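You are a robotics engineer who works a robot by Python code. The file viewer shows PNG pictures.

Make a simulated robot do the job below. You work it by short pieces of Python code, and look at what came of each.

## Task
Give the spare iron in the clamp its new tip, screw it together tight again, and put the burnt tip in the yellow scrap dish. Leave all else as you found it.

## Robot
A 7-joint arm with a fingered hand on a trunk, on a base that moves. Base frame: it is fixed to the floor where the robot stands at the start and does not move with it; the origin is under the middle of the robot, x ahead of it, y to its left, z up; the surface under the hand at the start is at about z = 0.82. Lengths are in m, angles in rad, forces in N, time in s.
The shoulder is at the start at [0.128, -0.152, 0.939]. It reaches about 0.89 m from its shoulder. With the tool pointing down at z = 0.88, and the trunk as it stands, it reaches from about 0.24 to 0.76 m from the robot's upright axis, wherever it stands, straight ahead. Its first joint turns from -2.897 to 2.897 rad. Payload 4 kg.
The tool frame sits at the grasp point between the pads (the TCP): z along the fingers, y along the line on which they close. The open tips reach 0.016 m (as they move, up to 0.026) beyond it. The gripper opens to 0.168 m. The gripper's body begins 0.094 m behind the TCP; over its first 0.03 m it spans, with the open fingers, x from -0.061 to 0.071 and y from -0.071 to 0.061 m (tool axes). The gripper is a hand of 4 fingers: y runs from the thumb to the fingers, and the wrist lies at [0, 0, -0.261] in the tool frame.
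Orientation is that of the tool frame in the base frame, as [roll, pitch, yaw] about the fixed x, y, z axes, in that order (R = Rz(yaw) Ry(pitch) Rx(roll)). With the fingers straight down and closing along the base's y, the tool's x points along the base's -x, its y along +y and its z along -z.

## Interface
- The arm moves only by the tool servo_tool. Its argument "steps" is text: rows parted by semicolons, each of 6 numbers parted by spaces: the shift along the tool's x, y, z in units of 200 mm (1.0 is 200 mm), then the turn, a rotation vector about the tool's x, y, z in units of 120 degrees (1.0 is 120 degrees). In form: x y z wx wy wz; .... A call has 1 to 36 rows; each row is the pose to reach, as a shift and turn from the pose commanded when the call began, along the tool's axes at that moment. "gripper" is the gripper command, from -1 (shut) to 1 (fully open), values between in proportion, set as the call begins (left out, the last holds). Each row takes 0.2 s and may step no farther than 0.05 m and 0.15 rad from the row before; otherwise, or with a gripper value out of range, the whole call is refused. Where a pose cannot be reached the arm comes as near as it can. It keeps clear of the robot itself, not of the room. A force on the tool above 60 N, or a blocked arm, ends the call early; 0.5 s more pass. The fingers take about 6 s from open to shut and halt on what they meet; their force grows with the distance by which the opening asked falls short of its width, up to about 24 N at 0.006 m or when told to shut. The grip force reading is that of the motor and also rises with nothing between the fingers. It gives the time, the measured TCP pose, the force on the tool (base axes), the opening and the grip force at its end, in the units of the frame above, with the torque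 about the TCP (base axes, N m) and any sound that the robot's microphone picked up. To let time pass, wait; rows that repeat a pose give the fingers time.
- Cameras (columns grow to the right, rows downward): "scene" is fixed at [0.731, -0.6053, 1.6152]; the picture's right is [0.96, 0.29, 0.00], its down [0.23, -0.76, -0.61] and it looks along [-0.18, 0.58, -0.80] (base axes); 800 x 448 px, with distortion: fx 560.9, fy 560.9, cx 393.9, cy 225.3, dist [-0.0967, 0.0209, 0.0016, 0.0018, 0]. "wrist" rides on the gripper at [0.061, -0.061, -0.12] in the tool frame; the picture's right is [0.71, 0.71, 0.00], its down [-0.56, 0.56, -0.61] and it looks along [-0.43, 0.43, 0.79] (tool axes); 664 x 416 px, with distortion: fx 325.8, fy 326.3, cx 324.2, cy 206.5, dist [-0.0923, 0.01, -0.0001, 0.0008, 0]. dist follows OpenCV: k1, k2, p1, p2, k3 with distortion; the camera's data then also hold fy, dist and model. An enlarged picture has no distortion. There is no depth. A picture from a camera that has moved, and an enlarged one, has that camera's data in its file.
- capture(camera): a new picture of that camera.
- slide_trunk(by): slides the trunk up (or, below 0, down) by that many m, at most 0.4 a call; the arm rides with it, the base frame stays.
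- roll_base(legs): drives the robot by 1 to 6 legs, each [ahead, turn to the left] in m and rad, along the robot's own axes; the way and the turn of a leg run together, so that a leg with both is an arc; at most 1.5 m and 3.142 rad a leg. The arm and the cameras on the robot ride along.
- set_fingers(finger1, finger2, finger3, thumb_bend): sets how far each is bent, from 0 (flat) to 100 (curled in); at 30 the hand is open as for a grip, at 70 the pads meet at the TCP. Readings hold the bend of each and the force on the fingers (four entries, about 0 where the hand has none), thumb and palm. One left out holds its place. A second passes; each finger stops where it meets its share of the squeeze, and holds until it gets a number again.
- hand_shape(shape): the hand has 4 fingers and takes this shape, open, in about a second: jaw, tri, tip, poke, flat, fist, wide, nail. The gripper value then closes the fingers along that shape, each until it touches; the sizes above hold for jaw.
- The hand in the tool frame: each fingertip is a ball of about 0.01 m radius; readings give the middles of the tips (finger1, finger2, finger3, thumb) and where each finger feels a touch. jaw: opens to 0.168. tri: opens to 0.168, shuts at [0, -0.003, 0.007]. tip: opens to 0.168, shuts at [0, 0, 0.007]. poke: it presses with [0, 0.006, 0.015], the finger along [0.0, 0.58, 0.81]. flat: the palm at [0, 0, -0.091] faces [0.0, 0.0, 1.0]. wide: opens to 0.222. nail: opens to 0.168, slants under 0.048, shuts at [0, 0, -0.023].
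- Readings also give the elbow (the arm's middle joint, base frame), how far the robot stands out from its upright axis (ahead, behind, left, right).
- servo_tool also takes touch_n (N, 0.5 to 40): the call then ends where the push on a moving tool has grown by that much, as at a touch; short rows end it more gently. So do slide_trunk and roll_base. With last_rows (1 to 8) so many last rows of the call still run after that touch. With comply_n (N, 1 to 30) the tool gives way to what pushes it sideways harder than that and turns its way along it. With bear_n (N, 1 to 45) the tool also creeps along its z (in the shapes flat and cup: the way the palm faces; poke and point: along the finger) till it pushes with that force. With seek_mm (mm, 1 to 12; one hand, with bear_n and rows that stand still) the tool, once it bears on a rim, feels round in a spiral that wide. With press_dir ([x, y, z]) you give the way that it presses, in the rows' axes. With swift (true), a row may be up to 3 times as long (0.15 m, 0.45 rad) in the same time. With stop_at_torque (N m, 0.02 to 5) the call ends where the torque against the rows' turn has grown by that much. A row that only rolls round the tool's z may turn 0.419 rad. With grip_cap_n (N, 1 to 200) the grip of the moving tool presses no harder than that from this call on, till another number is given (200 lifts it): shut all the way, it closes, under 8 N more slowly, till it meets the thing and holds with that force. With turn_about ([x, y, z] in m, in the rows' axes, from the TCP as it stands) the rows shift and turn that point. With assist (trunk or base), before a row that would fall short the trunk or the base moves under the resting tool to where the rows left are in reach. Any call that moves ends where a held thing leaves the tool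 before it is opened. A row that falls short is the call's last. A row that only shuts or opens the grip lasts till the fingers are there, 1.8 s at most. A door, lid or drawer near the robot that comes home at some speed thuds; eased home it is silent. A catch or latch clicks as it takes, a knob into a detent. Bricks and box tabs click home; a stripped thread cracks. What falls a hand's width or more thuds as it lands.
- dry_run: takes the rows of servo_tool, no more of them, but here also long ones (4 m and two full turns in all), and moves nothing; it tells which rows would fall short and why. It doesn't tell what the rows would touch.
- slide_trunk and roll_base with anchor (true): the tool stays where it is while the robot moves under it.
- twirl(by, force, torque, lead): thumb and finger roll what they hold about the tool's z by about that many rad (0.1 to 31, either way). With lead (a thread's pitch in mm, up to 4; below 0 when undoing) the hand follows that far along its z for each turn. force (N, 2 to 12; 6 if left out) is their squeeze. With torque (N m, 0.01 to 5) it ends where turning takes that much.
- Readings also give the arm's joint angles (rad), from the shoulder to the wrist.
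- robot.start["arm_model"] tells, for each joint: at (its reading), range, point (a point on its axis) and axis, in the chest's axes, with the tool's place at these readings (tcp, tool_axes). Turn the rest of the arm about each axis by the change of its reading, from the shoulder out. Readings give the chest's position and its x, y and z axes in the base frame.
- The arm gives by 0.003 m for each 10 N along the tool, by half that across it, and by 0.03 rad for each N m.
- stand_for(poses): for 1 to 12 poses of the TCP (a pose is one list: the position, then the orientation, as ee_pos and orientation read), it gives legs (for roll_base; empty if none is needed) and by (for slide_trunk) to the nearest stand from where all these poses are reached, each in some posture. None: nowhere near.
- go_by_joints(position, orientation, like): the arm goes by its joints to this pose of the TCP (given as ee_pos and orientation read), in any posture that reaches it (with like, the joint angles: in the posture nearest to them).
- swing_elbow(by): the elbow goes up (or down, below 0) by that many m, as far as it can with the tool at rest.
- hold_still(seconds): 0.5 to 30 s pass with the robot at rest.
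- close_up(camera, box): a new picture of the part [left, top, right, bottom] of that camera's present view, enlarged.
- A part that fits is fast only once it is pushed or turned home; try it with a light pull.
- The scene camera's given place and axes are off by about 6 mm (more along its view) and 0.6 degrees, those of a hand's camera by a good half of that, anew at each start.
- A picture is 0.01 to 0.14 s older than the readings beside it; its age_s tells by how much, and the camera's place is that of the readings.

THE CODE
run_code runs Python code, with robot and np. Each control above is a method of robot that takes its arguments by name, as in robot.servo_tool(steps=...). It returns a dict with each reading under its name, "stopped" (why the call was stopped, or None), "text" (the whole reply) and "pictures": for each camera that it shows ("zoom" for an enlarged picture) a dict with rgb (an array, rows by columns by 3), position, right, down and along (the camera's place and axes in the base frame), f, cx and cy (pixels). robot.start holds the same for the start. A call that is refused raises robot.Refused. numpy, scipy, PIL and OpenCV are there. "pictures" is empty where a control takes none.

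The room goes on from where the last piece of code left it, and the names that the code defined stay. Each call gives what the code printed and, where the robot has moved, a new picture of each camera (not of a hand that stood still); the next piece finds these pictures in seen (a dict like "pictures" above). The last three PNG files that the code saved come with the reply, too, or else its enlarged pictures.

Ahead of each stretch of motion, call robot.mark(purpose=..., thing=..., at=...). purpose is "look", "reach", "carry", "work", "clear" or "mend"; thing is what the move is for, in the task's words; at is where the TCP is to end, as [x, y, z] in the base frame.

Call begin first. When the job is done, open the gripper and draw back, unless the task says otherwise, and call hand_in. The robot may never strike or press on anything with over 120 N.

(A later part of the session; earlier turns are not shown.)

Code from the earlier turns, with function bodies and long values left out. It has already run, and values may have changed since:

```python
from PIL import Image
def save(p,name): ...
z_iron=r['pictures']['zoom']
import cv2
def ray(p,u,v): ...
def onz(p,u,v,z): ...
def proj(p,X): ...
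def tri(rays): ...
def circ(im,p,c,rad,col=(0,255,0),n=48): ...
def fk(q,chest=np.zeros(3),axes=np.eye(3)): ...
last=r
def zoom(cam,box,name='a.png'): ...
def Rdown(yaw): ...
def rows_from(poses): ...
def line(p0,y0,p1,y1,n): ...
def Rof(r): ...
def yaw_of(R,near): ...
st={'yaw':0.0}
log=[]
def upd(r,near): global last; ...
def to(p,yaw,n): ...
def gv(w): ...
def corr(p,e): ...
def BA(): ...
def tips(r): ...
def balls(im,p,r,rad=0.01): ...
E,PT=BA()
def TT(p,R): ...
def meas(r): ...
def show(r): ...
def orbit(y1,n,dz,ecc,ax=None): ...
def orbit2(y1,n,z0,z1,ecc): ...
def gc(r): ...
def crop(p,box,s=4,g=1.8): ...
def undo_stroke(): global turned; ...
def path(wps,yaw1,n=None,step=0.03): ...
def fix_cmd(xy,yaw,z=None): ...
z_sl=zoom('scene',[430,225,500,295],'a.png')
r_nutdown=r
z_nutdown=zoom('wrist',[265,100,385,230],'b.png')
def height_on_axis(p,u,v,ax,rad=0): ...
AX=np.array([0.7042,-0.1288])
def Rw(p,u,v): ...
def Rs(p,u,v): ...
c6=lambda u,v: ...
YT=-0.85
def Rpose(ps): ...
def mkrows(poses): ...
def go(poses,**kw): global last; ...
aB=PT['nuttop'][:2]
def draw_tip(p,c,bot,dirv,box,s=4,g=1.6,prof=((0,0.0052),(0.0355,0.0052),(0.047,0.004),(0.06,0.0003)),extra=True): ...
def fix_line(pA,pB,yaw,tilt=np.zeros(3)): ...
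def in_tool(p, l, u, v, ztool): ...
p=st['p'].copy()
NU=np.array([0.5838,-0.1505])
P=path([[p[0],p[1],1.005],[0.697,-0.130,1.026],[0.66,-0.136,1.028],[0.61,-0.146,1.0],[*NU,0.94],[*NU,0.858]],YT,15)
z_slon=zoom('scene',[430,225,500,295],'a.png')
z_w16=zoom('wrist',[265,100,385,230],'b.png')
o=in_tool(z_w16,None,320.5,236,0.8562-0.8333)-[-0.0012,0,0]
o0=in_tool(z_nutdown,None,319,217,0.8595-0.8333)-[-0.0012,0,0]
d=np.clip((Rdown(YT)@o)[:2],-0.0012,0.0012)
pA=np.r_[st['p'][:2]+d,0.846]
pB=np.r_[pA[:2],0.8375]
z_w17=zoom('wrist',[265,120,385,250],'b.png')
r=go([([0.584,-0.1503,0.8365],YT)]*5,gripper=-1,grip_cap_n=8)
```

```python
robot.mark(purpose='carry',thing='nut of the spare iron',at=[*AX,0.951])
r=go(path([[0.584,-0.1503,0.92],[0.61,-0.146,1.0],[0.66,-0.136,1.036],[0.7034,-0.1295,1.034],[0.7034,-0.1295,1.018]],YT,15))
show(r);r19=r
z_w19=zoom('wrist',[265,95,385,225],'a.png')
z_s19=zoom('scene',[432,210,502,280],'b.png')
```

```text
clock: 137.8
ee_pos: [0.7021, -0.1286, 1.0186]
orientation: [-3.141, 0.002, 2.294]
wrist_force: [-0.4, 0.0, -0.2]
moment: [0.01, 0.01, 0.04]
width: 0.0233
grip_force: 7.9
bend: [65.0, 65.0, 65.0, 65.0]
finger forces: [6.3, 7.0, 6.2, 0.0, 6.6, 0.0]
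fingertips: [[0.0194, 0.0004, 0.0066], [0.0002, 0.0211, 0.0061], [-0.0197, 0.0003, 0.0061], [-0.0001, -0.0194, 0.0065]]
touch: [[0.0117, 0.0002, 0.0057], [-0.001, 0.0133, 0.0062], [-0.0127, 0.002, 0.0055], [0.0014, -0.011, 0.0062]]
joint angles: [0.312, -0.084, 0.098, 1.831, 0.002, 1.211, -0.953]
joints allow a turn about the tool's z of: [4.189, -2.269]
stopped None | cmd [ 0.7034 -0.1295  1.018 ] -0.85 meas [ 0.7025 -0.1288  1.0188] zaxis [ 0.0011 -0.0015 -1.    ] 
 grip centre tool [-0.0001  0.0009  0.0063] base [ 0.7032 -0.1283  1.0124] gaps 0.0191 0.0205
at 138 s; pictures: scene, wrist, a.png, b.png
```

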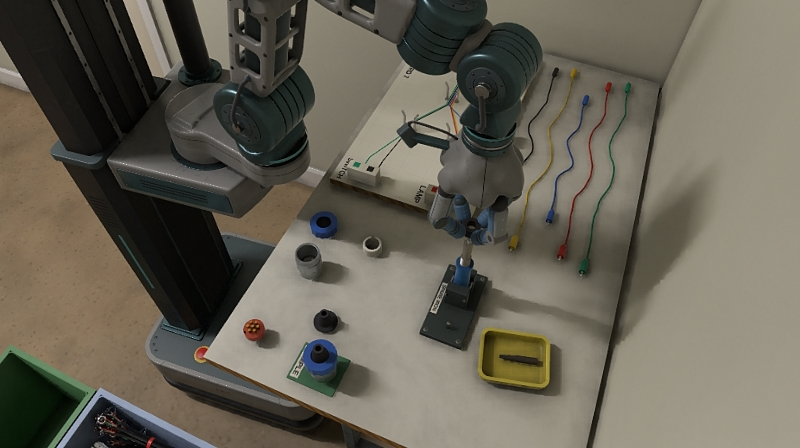

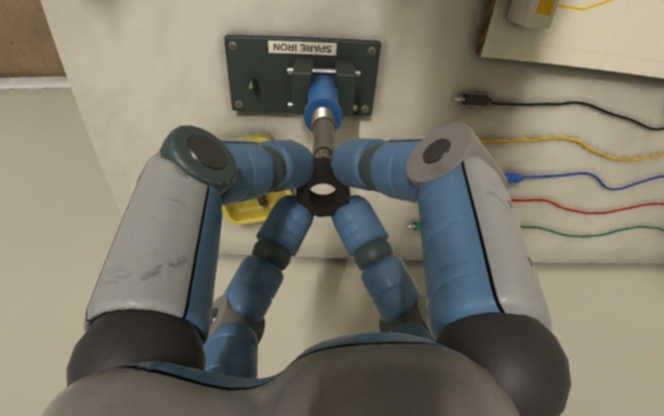

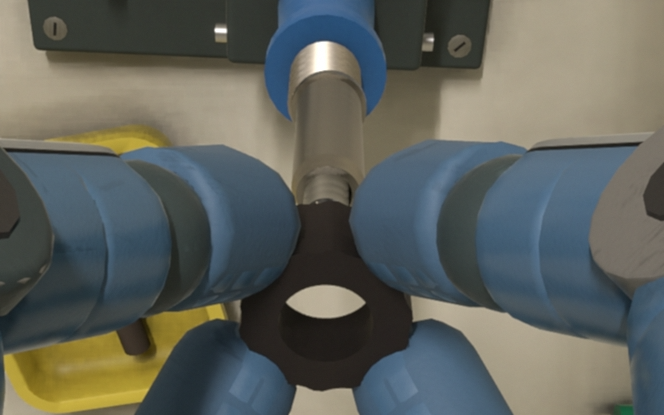

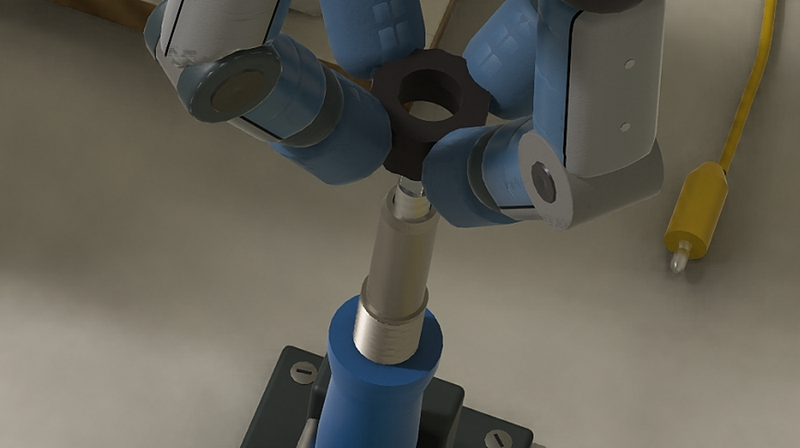

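```python
print(height_on_axis(corr(z_s19,E['s']),430,95.5,aB))
zt=height_on_axis(corr(z_s19,E['s']),430,95.5,aB)[0]
profN=((0,0.013),(0,0.0068),(-0.014,0.013))
im=draw_tip(z_s19,'s',[aB[0],aB[1],zt],[0,0,1],(345,35,505,335),3,prof=profN)
Image.fromarray(im).save('a.png')
```

```text
(np.float64(1.0138), 0.0004)
at 138 s; pictures: a.png
```

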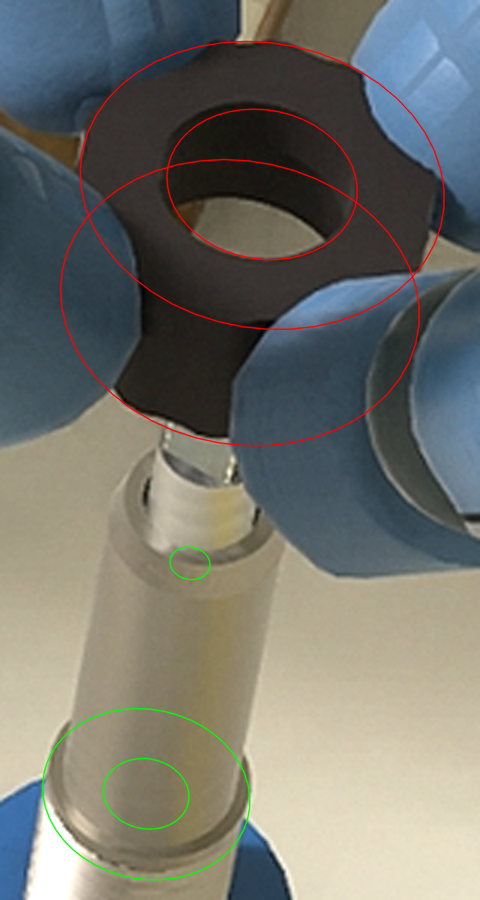

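```python
AX=np.array([0.7044,-0.1289]);ecc=np.array([0,0.001,0])
robot.mark(purpose='work',thing='nut of the spare iron',at=[*AX,0.952])
C_=line(st['p']+Rdown(YT)@ecc,YT,[*AX,1.008],YT,2)+line([*AX,1.008],YT,[*AX,0.968],YT,10)+line([*AX,0.968],YT,[*AX,0.956],1.05,14)+line([*AX,0.956],1.05,[*AX,0.948],1.05,6)
P=[(c-Rdown(y)@ecc,y) for c,y in C_]
r=go(P,touch_n=3);show(r);r20=r
z_w20=zoom('wrist',[265,135,385,290],'b.png')
z_s20=zoom('scene',[420,225,510,295],'a.png')
```

```text
clock: 144.6
ee_pos: [0.704, -0.1296, 0.9509]
orientation: [3.138, 0.001, -2.093]
wrist_force: [0.5, -0.4, -0.8]
moment: [0.01, 0.0, -0.02]
width: 0.0237
grip_force: 7.6
bend: [65.0, 65.0, 65.0, 65.0]
finger forces: [6.7, 7.2, 6.7, 0.1, 6.6, 0.1]
fingertips: [[0.0194, 0.0004, 0.0066], [0.0003, 0.0205, 0.0062], [-0.0197, 0.0003, 0.0061], [-0.0001, -0.0194, 0.0065]]
touch: [[0.0127, 0.0001, 0.0054], [-0.0008, 0.0131, 0.006], [-0.0128, 0.0014, 0.006], [0.0009, -0.0118, 0.0059]]
joint angles: [0.572, -0.459, 0.236, 1.904, -0.005, 1.002, -2.728]
joints allow a turn about the tool's z of: [6.109, -0.349]
stopped in row 32: the force on the tool changed by as much as was asked; the commanded pose now lies on the row's line, as far along as the tool got
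stopped stopped in row 32: the force on the tool changed by as much as was asked; the commanded pose now lies on the row's line, as far along as the tool got | cmd [ 0.7047 -0.1295  0.9507] 1.049 meas [ 0.7047 -0.1295  0.9507] zaxis [-0.0014  0.0027 -1.    ] 
 grip centre tool [-0.0001  0.0006  0.0063] base [ 0.7043 -0.129   0.9444] gaps 0.0191 0.0199
at 145 s; pictures: scene, wrist, b.png, a.png
```

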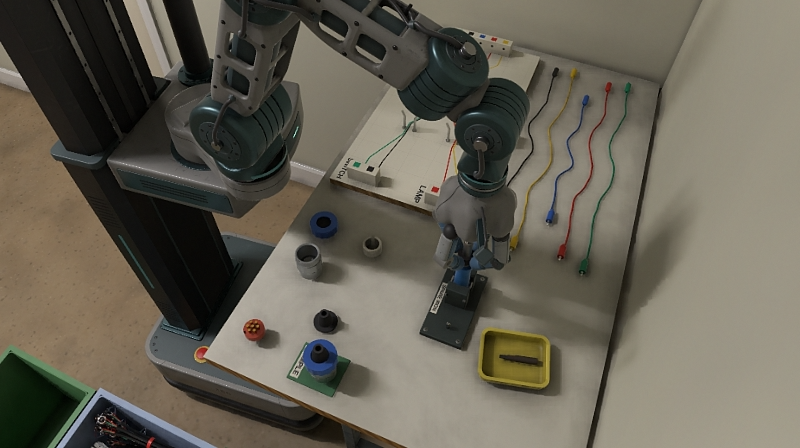

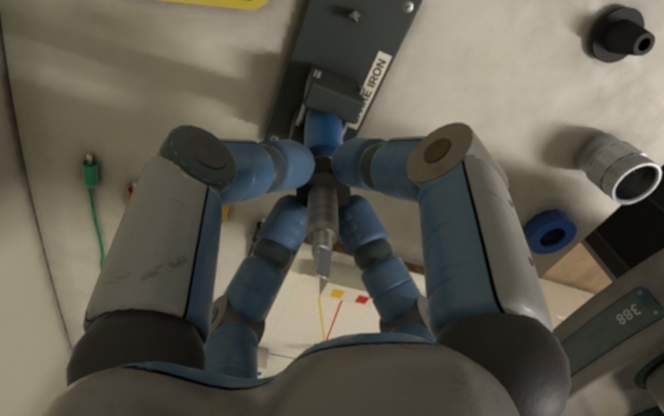

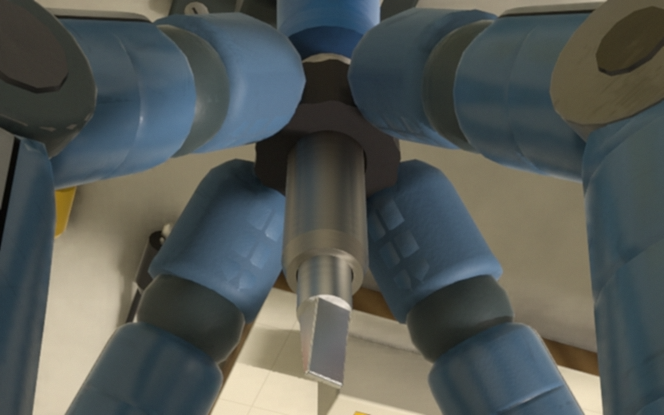

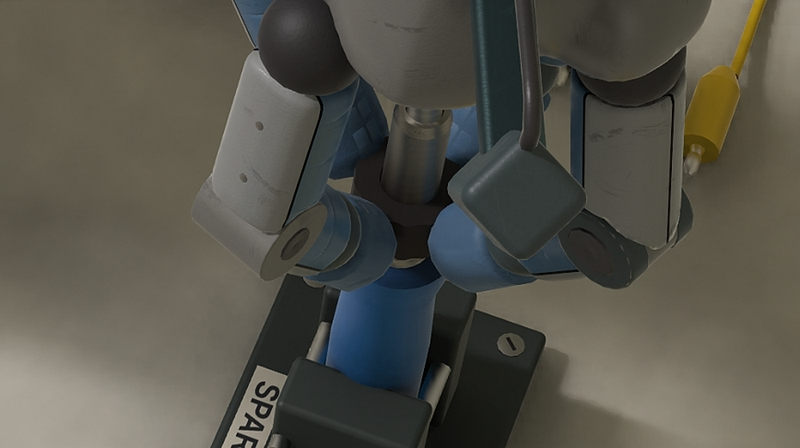

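```python
fix_cmd(AX-(Rdown(1.05)@ecc)[:2],1.05)
def nut_rise(p):
    # front edge of the nut's bore against the sleeve, in the scene close-up
    g=p['rgb'][185:225,404:414].astype(float).mean((1,2));d=-np.diff(g);i=int(np.argmax(d));w=np.clip(d[max(i-2,0):i+3],0,None)
    return 185+float((np.arange(max(i-2,0),i+3)*w).sum()/w.sum())
v0=nut_rise(z_iron);print(v0,nut_rise(z_s20),(v0-nut_rise(z_s20))/2.62)
ecc=np.array([0,0.0007,0])
P=orbit2(-4.7,20,0.9492,0.9482,ecc)
r=go(P,swift=True,stop_at_torque=0.15);show(r);r21=r
z_w21=zoom('wrist',[265,135,385,290],'b.png')
z_s21=zoom('scene',[420,225,510,295],'a.png')
```

```text
211.01103752759383 201.03048780487805 3.809370123173961
clock: 149.0
ee_pos: [0.7042, -0.1276, 0.9487]
orientation: [3.142, -0.001, -1.563]
wrist_force: [1.7, -1.6, 3.2]
moment: [-0.04, 0.02, 0.0]
width: 0.0238
grip_force: 8.2
bend: [65.0, 65.0, 65.0, 65.0]
finger forces: [7.4, 7.3, 6.5, 0.0, 7.4, 0.0]
fingertips: [[0.0194, 0.0004, 0.0066], [0.0003, 0.0205, 0.0062], [-0.0197, 0.0003, 0.0061], [-0.0001, -0.0194, 0.0065]]
touch: [[0.0126, -0.0018, 0.0067], [-0.0007, 0.0129, 0.0059], [-0.0131, 0.0014, 0.0061], [0.0006, -0.0117, 0.0062]]
joint angles: [-0.188, 0.637, 0.274, 1.857, 0.002, 1.009, 2.684]
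joints allow a turn about the tool's z of: [0.349, -6.109]
stopped None | cmd [ 0.7051 -0.1289  0.9482] -4.7 meas [ 0.7047 -0.1285  0.949 ] zaxis [ 0.0007 -0.0013 -1.    ] 
 grip centre tool [-0.0001  0.0006  0.0063] base [ 0.7041 -0.1283  0.9426] gaps 0.0191 0.0199
at 149 s; pictures: scene, wrist, b.png, a.png
```

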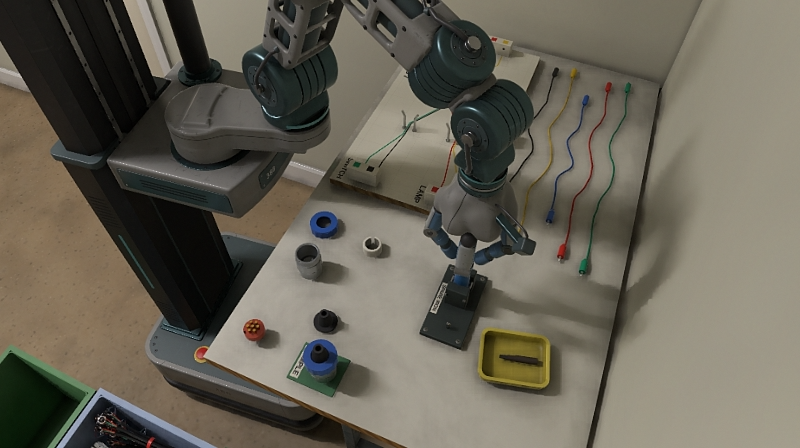

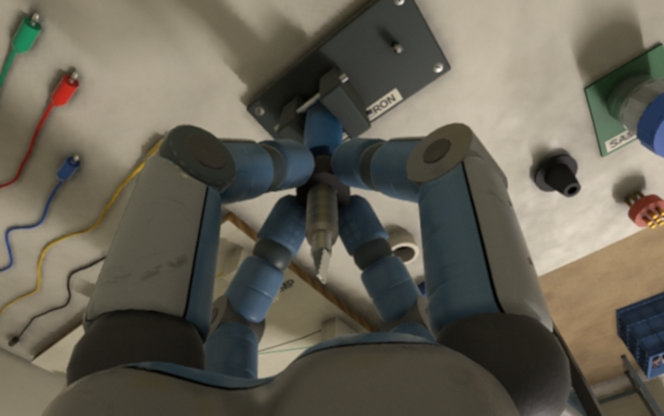

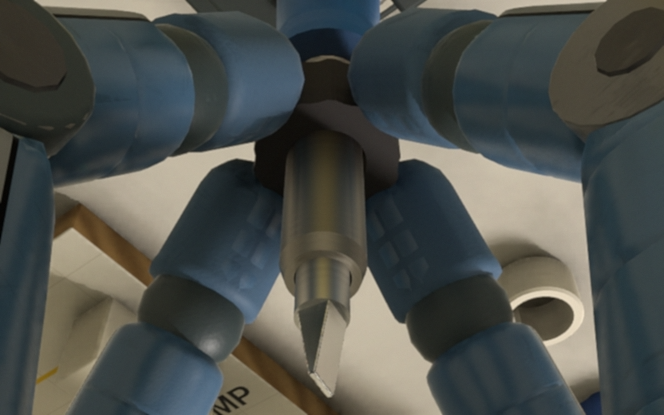

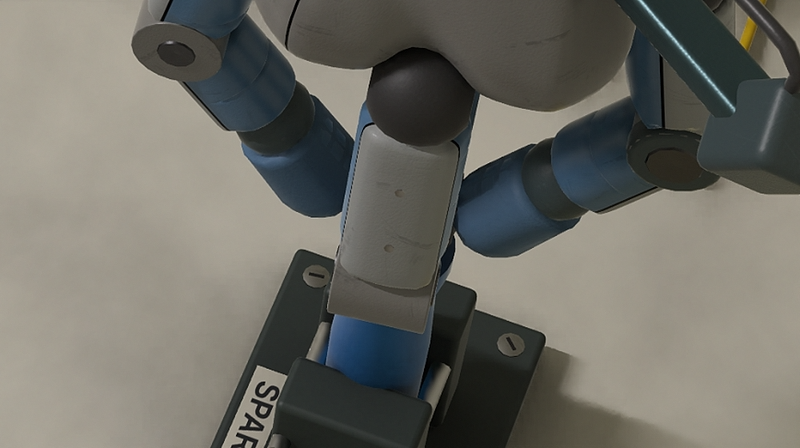

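```python
def regrip(zg,cap=10):
    robot.mark(purpose='work',thing='nut of the spare iron',at=[*AX,zg-0.001])
    P=[(st['p'],st['yaw'])]*3
    n=int(np.ceil(abs(1.05-st['yaw'])/0.412))
    P+=line(P[-1][0],st['yaw'],[*AX,zg],1.05,n)
    r=go(P,swift=True,gripper=gv(0.036))
    assert not r['stopped'],r['text']
    p=zoom('scene',[420,225,510,295],'a.png');print('nut above first height, mm',(v0-nut_rise(p))/2.62)
    r=go([(st['p'],st['yaw'])],gripper=-1,grip_cap_n=cap)
    print('grip',r['finger forces'],gc(r),meas(r)[0],r['wrist_force'])
    return r,p
r,p=regrip(0.9468)
Image.fromarray(np.hstack([crop(z_iron,(340,85,480,295),3),crop(z_s20,(340,85,480,295),3),crop(p,(340,85,480,295),3)])).save('a.png')
r=go(orbit2(-4.7,18,0.9464,0.9452,gc(r)),swift=True,stop_at_torque=0.15);show(r)
z_w=zoom('wrist',[265,135,385,290],'b.png')
```

```text
nut above first height, mm 2.541574370815831
grip [9.3, 8.4, 9.4, 0.1, 10.8, 0.1] [0.0011 0.0006 0.    ] [ 0.7046 -0.1288  0.9474] [0.6, -0.6, -0.2]
clock: 159.3
ee_pos: [0.7042, -0.1272, 0.9459]
orientation: [-3.138, -0.002, -1.562]
wrist_force: [0.9, -3.1, 0.3]
moment: [-0.01, 0.02, -0.03]
width: 0.0195
grip_force: 9.8
bend: [64.0, 65.0, 66.0, 66.0]
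finger forces: [10.8, 9.7, 8.6, 0.0, 11.4, 0.0]
fingertips: [[0.021, -0.0005, 0.007], [-0.0004, 0.0202, 0.0054], [-0.0193, -0.0003, 0.0055], [-0.0002, -0.019, 0.0072]]
touch: [[0.0142, 0.0002, 0.0059], [0.0, 0.0134, 0.007], [-0.012, 0.0016, 0.0064], [0.0, -0.0124, 0.0071]]
joint angles: [-0.197, 0.646, 0.276, 1.868, 0.002, 0.995, 2.683]
joints allow a turn about the tool's z of: [0.349, -6.109]
stopped None | cmd [ 0.705  -0.1278  0.9452] -4.7 meas [ 0.7043 -0.1274  0.9457] zaxis [ 0.0027 -0.002  -1.    ] 
 grip centre tool [0.0009 0.0006 0.0063] base [ 0.7037 -0.1283  0.9394] gaps 0.0203 0.0192
at 159 s; pictures: scene, wrist, a.png, b.png
```

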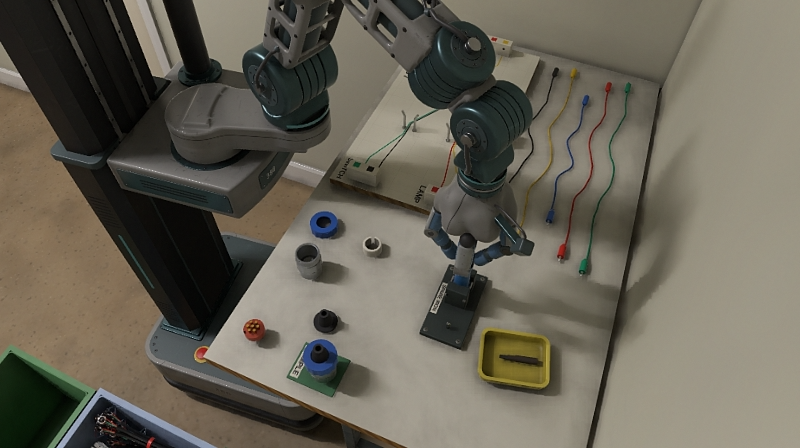

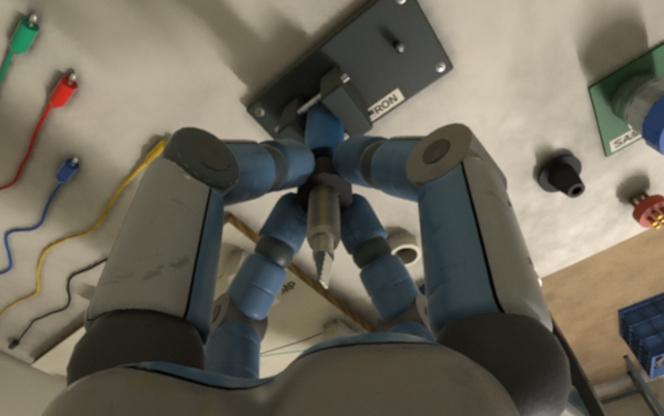

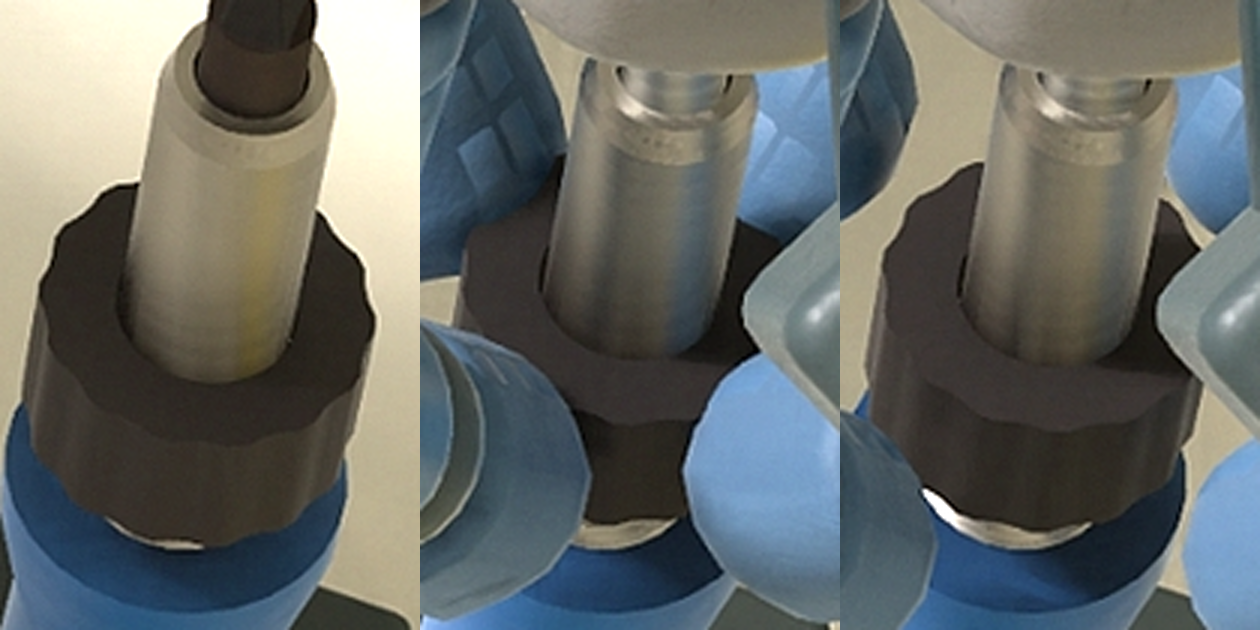

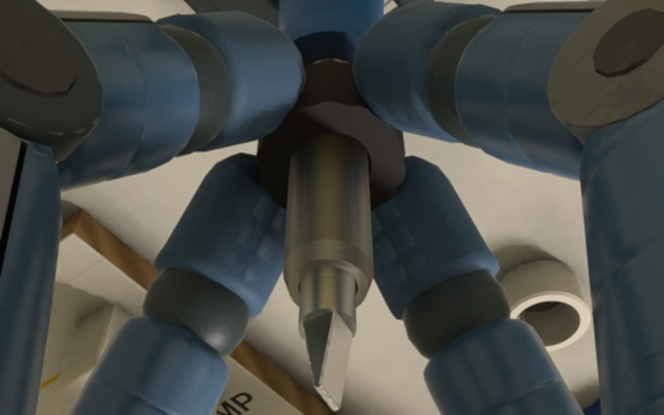

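```python
AX=np.array([0.7043,-0.1291])
r,p=regrip(0.9456)
Image.fromarray(np.hstack([crop(z_iron,(340,85,480,295),4),crop(p,(340,85,480,295),4)])).save('a.png')
r=go(orbit2(-4.7,20,0.9453,0.9443,gc(r)),swift=True,stop_at_torque=0.15);show(r)
z_w=zoom('wrist',[265,135,385,295],'b.png')
```

```text
nut above first height, mm 1.8897546901041464
grip [7.1, 5.8, 6.2, 0.0, 8.2, 0.0] [-0.0005 -0.0005  0.    ] [ 0.7033 -0.129   0.9456] [0.7, 0.0, 0.1]
clock: 169.5
ee_pos: [0.7034, -0.1289, 0.9451]
orientation: [-3.138, 0.001, -1.56]
wrist_force: [-0.8, 0.0, 0.8]
moment: [0.01, -0.04, 0.07]
width: 0.0203
grip_force: 7.2
bend: [65.0, 66.0, 65.0, 65.0]
finger forces: [11.2, 8.4, 9.9, 0.1, 10.2, 0.0]
fingertips: [[0.0196, -0.0005, 0.0062], [0.0, 0.0185, 0.0057], [-0.0202, 0.0003, 0.0053], [-0.0009, -0.0195, 0.0068]]
touch: [[0.013, -0.0002, 0.0065], [-0.0001, 0.0116, 0.0054], [-0.0133, -0.0021, 0.0067], [0.0005, -0.013, 0.0076]]
joint angles: [-0.195, 0.653, 0.279, 1.868, -0.003, 0.991, 2.677]
joints allow a turn about the tool's z of: [0.349, -6.109]
stopped None | cmd [ 0.7038 -0.1296  0.9443] -4.7 meas [ 0.7037 -0.1294  0.9448] zaxis [ 0.0038  0.0005 -1.    ] 
 grip centre tool [-0.0003 -0.0005  0.006 ] base [ 0.7042 -0.1291  0.9388] gaps 0.0198 0.018
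at 169 s; pictures: scene, wrist, a.png, b.png
```

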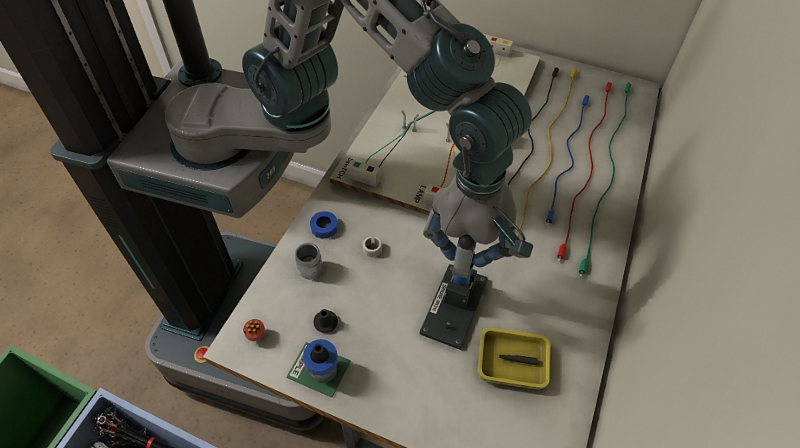

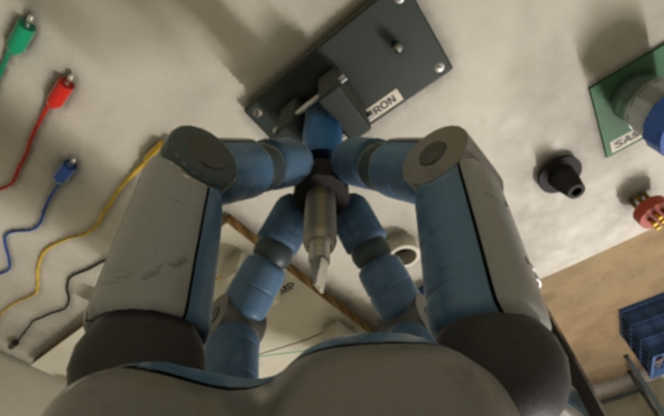

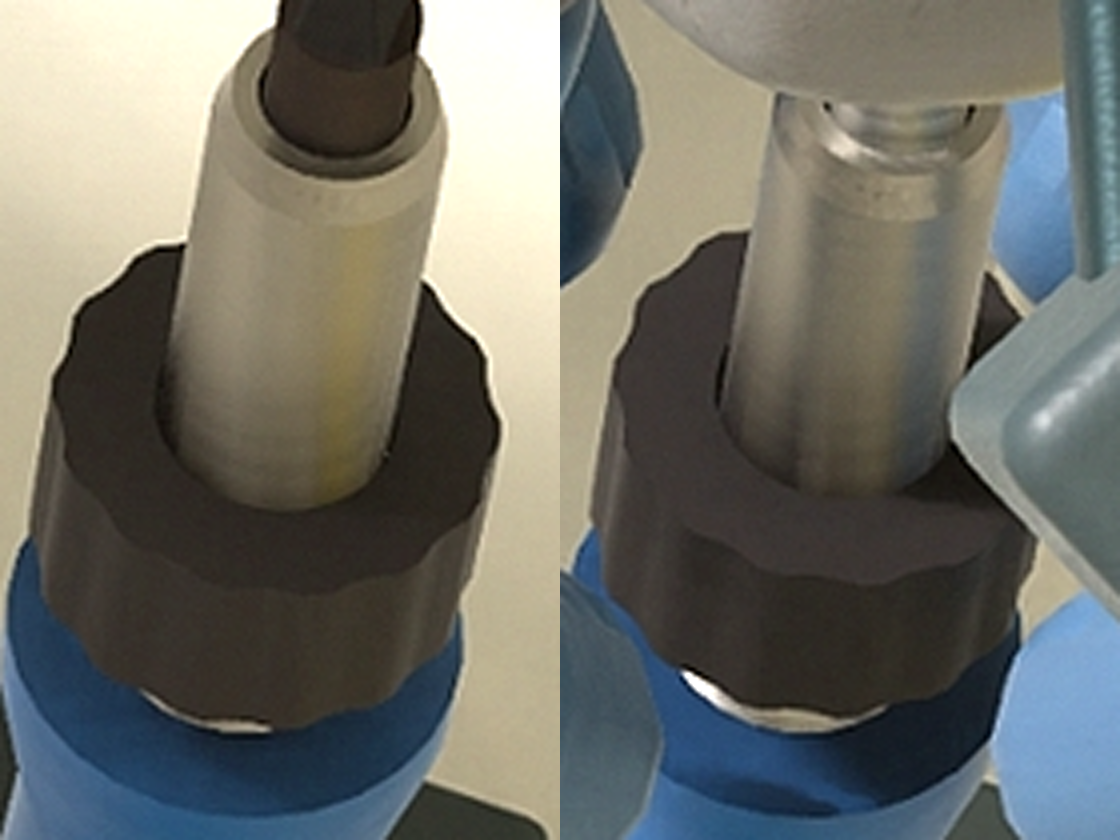

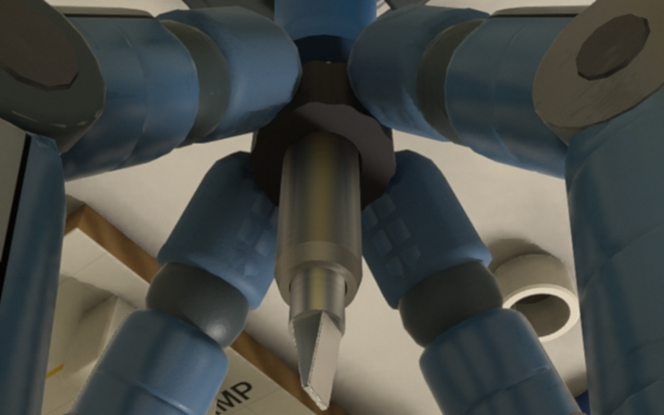

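```python
robot.mark(purpose='work',thing='nut of the spare iron',at=[*AX,0.944])
P=[(st['p'],st['yaw'])]*3+to([*AX,0.9442],-0.85,10)
r=go(P,swift=True,gripper=gv(0.036));show(r)
z_t0=zoom('scene',[430,225,500,295],'a.png')
Image.fromarray(np.hstack([crop(z_iron,(340,85,480,295),4),crop(z_t0,(340,85,480,295),4)])).save('a.png')
```

```text
clock: 173.2
ee_pos: [0.7041, -0.1294, 0.9449]
orientation: [3.139, 0.004, 2.299]
wrist_force: [-0.1, 0.2, -0.3]
moment: [-0.01, 0.0, -0.02]
width: 0.0357
grip_force: 0.0
bend: [62.0, 62.0, 61.0, 62.0]
finger forces: [0.0, 0.0, 0.1, 0.1, 0.0, 0.0]
fingertips: [[0.0267, 0.0007, 0.0056], [0.0001, 0.0269, 0.0056], [-0.0289, -0.0004, 0.0074], [0.0, -0.028, 0.0065]]
joint angles: [0.298, -0.061, 0.201, 1.976, -0.002, 0.963, -0.962]
joints allow a turn about the tool's z of: [4.189, -2.269]
stopped None | cmd [ 0.7043 -0.1291  0.9442] -0.85 meas [ 0.7042 -0.1293  0.9446] zaxis [ 0.0032 -0.0003 -1.    ] 
 grip centre tool [-0.0011 -0.0006  0.0063] base [ 0.7046 -0.1304  0.9383] gaps 0.0356 0.0349
at 173 s; pictures: scene, wrist, a.png
```

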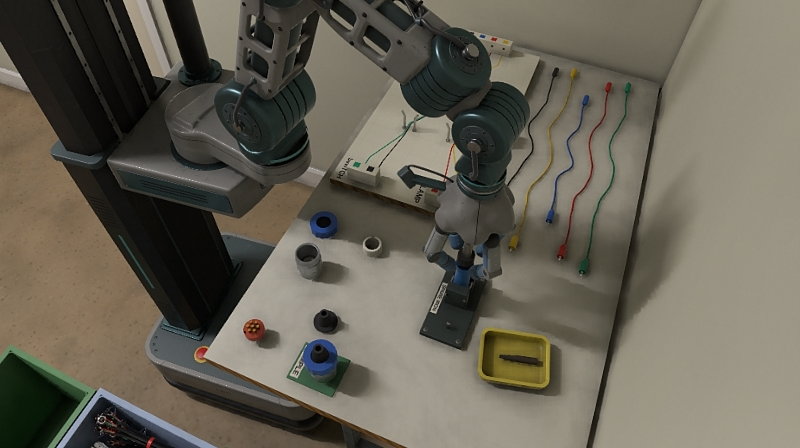

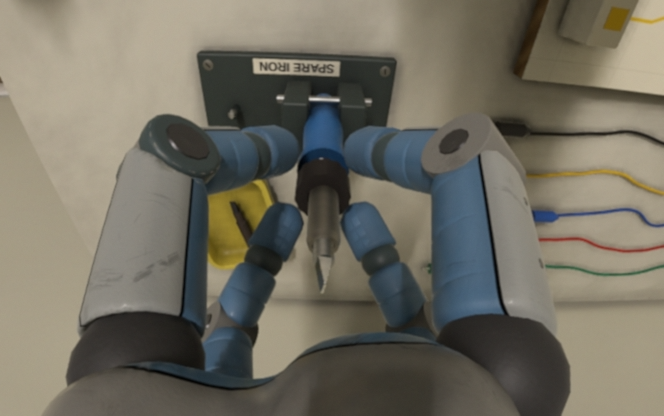

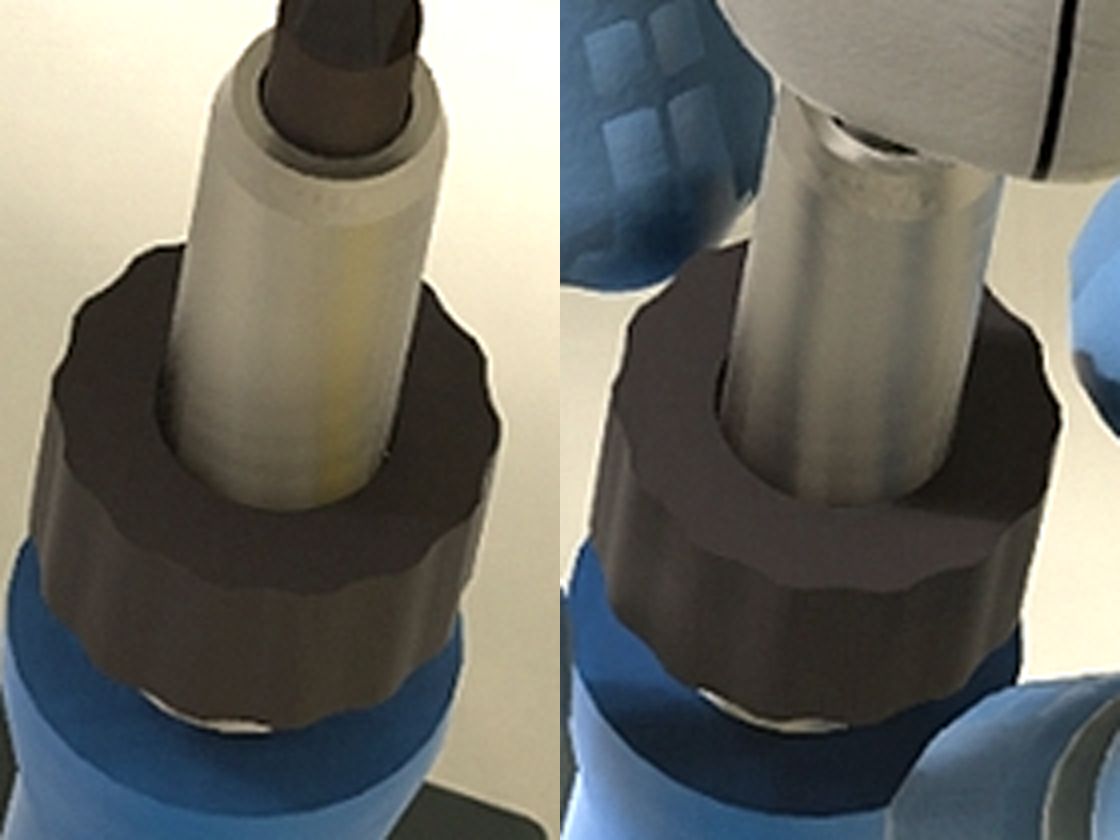

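```python
r=go([(st['p'],st['yaw'])]*2,gripper=-1,grip_cap_n=18)
print('grip',r['finger forces'],gc(r),meas(r)[0],r['wrist_force'],r['moment'])
ecc=gc(r);rg=r
z_g0=zoom('wrist',[285,150,365,230],'a.png')
r=go(orbit2(-0.85-1.5,20,0.9442,0.9440,ecc),stop_at_torque=0.2);show(r)
z_g1=zoom('wrist',[285,150,365,230],'b.png')
```

```text
grip [15.3, 15.3, 15.9, 0.0, 18.7, 0.0] [0.0003 0.0011 0.    ] [ 0.7047 -0.1293  0.944 ] [-0.9, -1.7, -0.1] [-0.03, 0.05, 0.03]
clock: 178.8
ee_pos: [0.7037, -0.1268, 0.9438]
orientation: [-3.141, 0.004, 0.795]
wrist_force: [-1.4, -1.1, -0.8]
moment: [0.02, 0.01, -0.02]
width: 0.0206
grip_force: 17.9
bend: [66.0, 65.0, 66.0, 66.0]
finger forces: [15.6, 16.9, 16.5, 0.1, 18.0, 0.0]
fingertips: [[0.0189, 0.0001, 0.0057], [-0.0001, 0.0199, 0.0053], [-0.0183, 0.0001, 0.0051], [0.001, -0.0178, 0.0058]]
touch: [[0.0124, 0.0012, 0.0061], [0.0011, 0.0136, 0.0062], [-0.0133, -0.0009, 0.006], [-0.0011, -0.0116, 0.0064]]
joint angles: [0.086, 0.246, 0.213, 1.962, 0.005, 0.967, 0.438]
joints allow a turn about the tool's z of: [2.618, -3.665]
stopped None | cmd [ 0.7033 -0.1286  0.944 ] -2.35 meas [ 0.7038 -0.1276  0.9438] zaxis [-0.0023 -0.0025 -1.    ] 
 grip centre tool [0.0003 0.0011 0.0055] base [ 0.7047 -0.1282  0.9383] gaps 0.0172 0.0177
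at 179 s; pictures: scene, wrist, a.png, b.png
```

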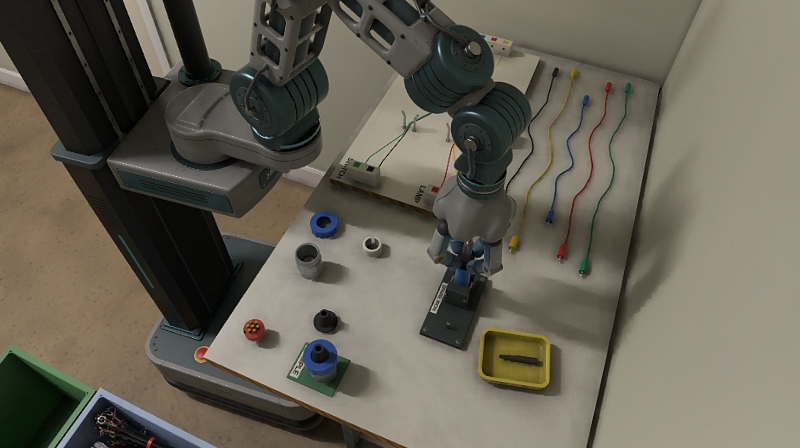

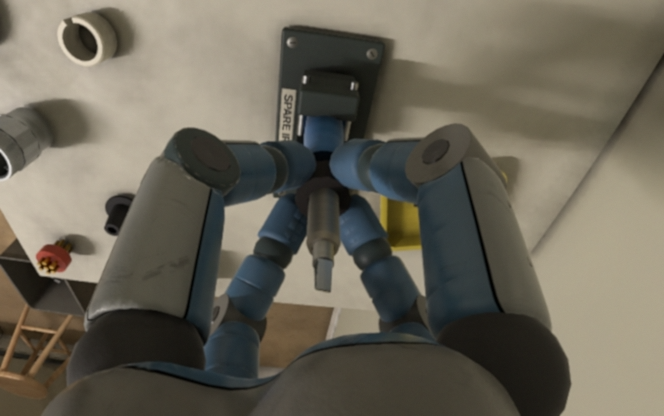

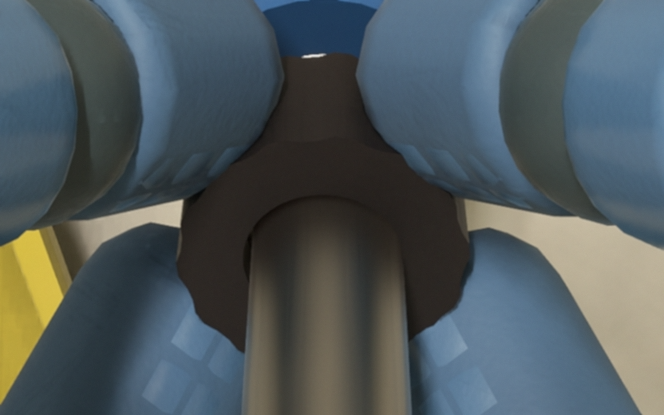

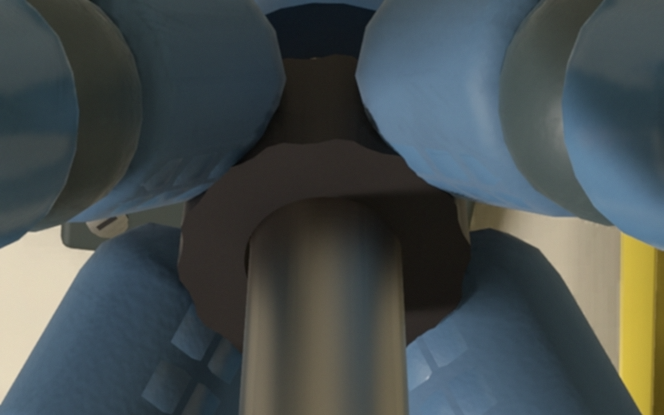

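```python
z_t1=zoom('scene',[430,225,500,295],'a.png')
Image.fromarray(np.hstack([crop(p_,(340,135,480,295),3) for p_ in (z_iron,z_t0,z_t1)])).save('a.png')
Image.fromarray(np.vstack([crop(p_,(370,245,440,280),10,2.2) for p_ in (z_iron,z_t0,z_t1)])).save('b.png')
print([l['text'] for l in log if 'sound' in l['text'] or 'heard' in l['text']][:3])
print([ (round(l['clock']),l['moment'][2]) for l in log[-14:]])
```

```text
[]
[(133, -0.02), (134, 0.02), (138, 0.04), (145, -0.02), (149, 0.0), (154, -0.02), (155, -0.01), (159, -0.03), (164, 0.01), (165, 0.03), (170, 0.07), (173, -0.02), (174, 0.03), (179, -0.02)]
at 179 s; pictures: a.png, b.png
```

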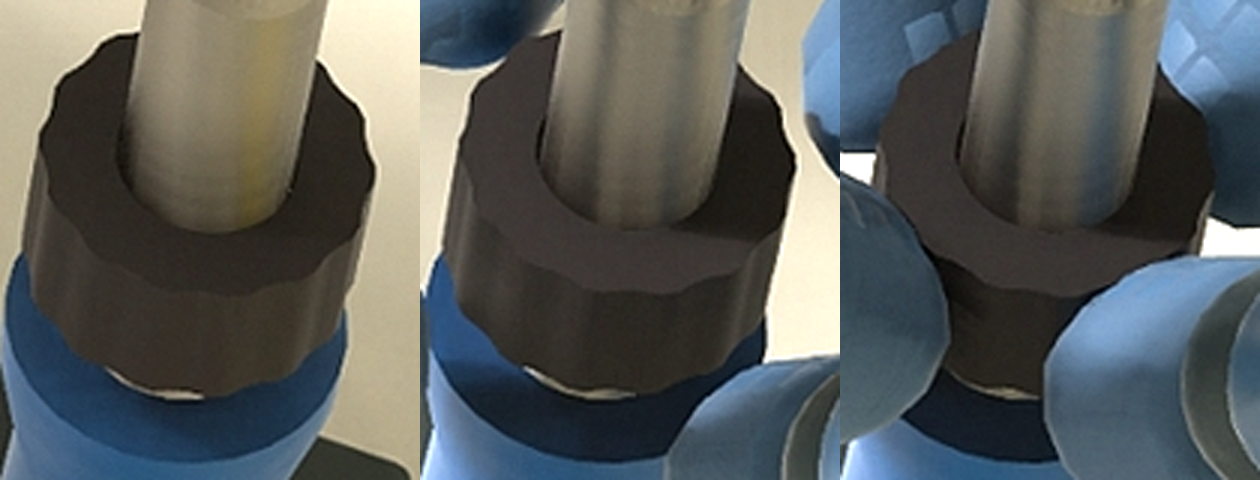

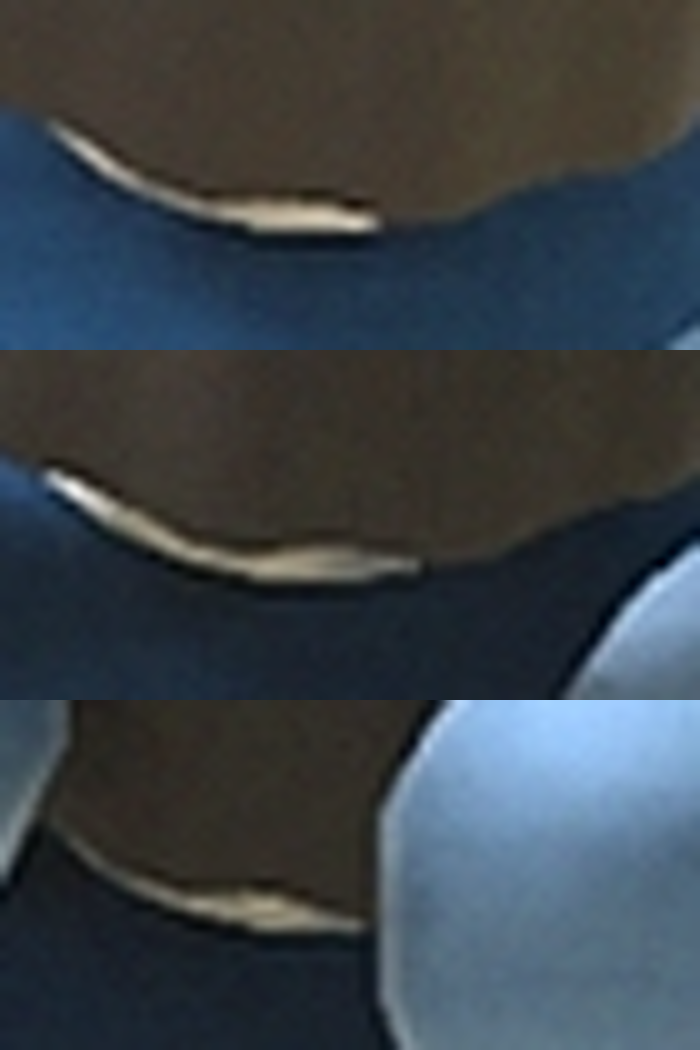

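```python
r_t1=last;y1=st['yaw']
r=go(orbit2(y1-0.9,18,0.9440,0.9439,ecc),stop_at_torque=0.2);show(r)
z_g2=zoom('wrist',[285,150,365,230],'b.png')
z_t2=zoom('scene',[430,225,500,295],'a.png')
Image.fromarray(np.hstack([crop(p_,(340,135,480,295),3) for p_ in (z_iron,z_t1,z_t2)])).save('a.png')
```

```text
clock: 182.7
ee_pos: [0.7042, -0.1264, 0.9439]
orientation: [-3.139, 0.001, -0.105]
wrist_force: [0.5, -2.9, -0.6]
moment: [-0.04, 0.0, 0.05]
width: 0.0208
grip_force: 18.1
bend: [66.0, 65.0, 66.0, 66.0]
finger forces: [16.2, 17.5, 16.4, 0.0, 17.0, 0.0]
fingertips: [[0.0189, 0.0001, 0.0057], [-0.0001, 0.0199, 0.0053], [-0.0183, 0.0001, 0.0051], [0.001, -0.0178, 0.0058]]
touch: [[0.0128, 0.0, 0.0066], [0.0016, 0.014, 0.0061], [-0.0129, -0.0004, 0.0058], [-0.0018, -0.0118, 0.0065]]
joint angles: [-0.033, 0.419, 0.236, 1.93, -0.002, 0.977, 1.29]
joints allow a turn about the tool's z of: [1.745, -4.538]
stopped None | cmd [ 0.7041 -0.128   0.9439] -3.25 meas [ 0.7045 -0.1269  0.9439] zaxis [-0.0008  0.0021 -1.    ] 
 grip centre tool [0.0003 0.0011 0.0055] base [ 0.7047 -0.128   0.9384] gaps 0.0172 0.0177
at 183 s; pictures: scene, wrist, b.png, a.png
```

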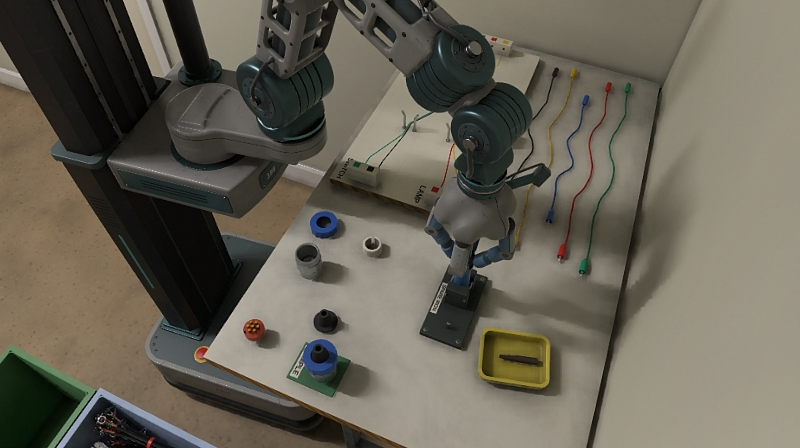

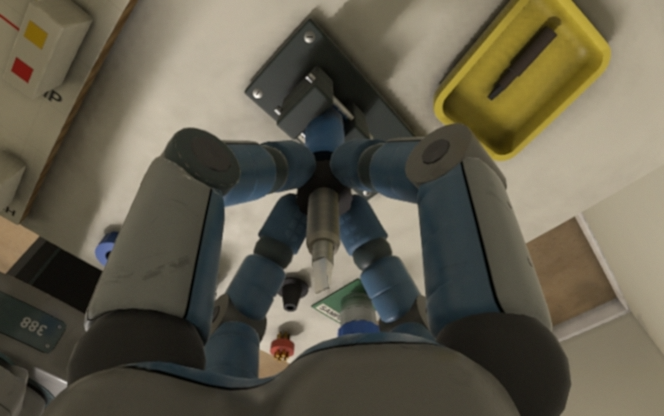

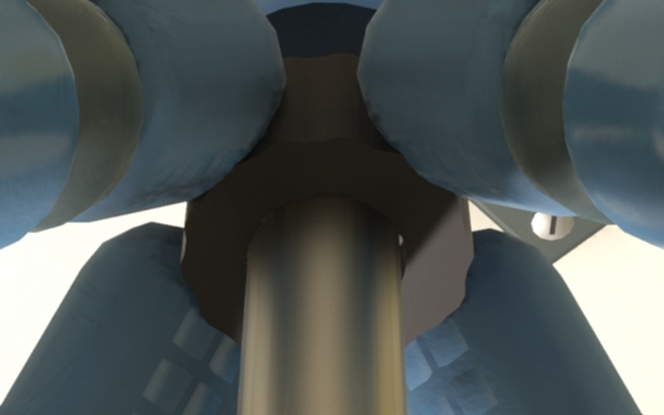

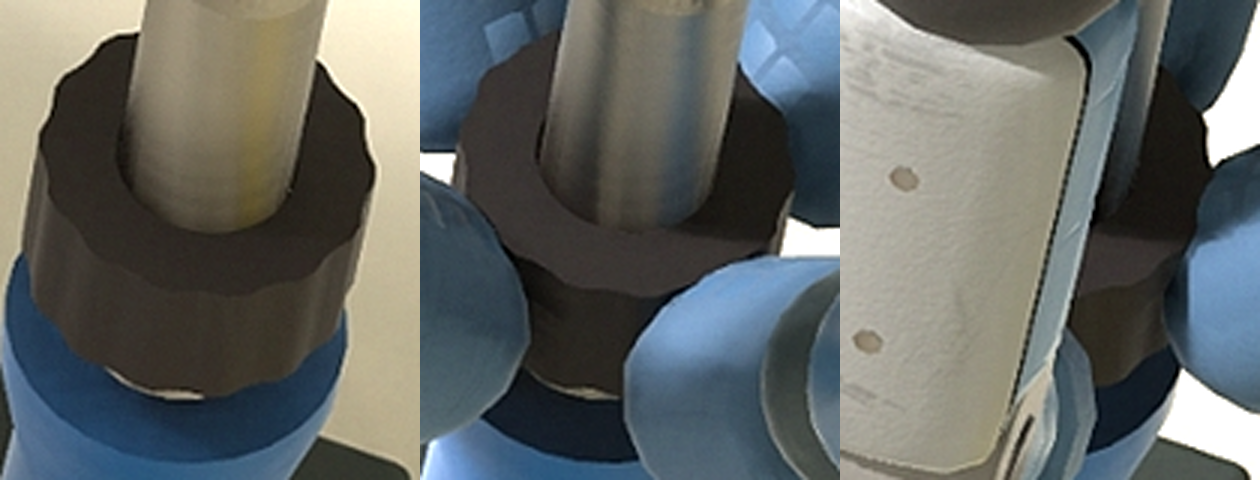

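```python
from scipy.ndimage import map_coordinates,gaussian_filter
def rectify(p,c,centre,R=np.eye(3),half=0.017,n=400,g=2.2,tool=False):
    q=dict(p)
    if tool:
        q['position']=np.array([0.061,-0.061,-0.12]);q['right']=np.array([0.7071,0.7071,0]);q['along']=np.array([-0.4343,0.4343,0.7892]);q['down']=np.cross(q['along'],q['right'])
    q=corr(q,E[c])
    if len(centre)==3 and centre[0]>5: centre=onz(q,centre[0],centre[1],centre[2])
    xs=np.linspace(-half,half,n);X,Y=np.meshgrid(xs,-xs)
    Pn=np.array(centre)+np.stack([X.ravel(),Y.ravel(),0*X.ravel()],1)@R.T
    uv=proj(q,Pn).astype(np.float32)
    im=cv2.remap(p['rgb'],uv[:,0].reshape(n,n),uv[:,1].reshape(n,n),cv2.INTER_CUBIC)
    return np.clip(im*g,0,255).astype(np.uint8)
F=np.diag([-1.,1,-1])
row1=[rectify(z_w17,'w',(327,236,0.005),F,tool=True)]+[rectify(p_,'w',(u,252,0.0005),F,tool=True) for p_,u in ((z_g0,324.5),(z_g1,325),(z_g2,328))]
row2=[rectify(p_,'s',PT['nuttop']) for p_ in (z_iron,z_t0,z_t1,z_t2)]
Image.fromarray(np.vstack([np.hstack(row1),np.hstack(row2)])).save('a.png')
```

```text
at 183 s; pictures: a.png
```

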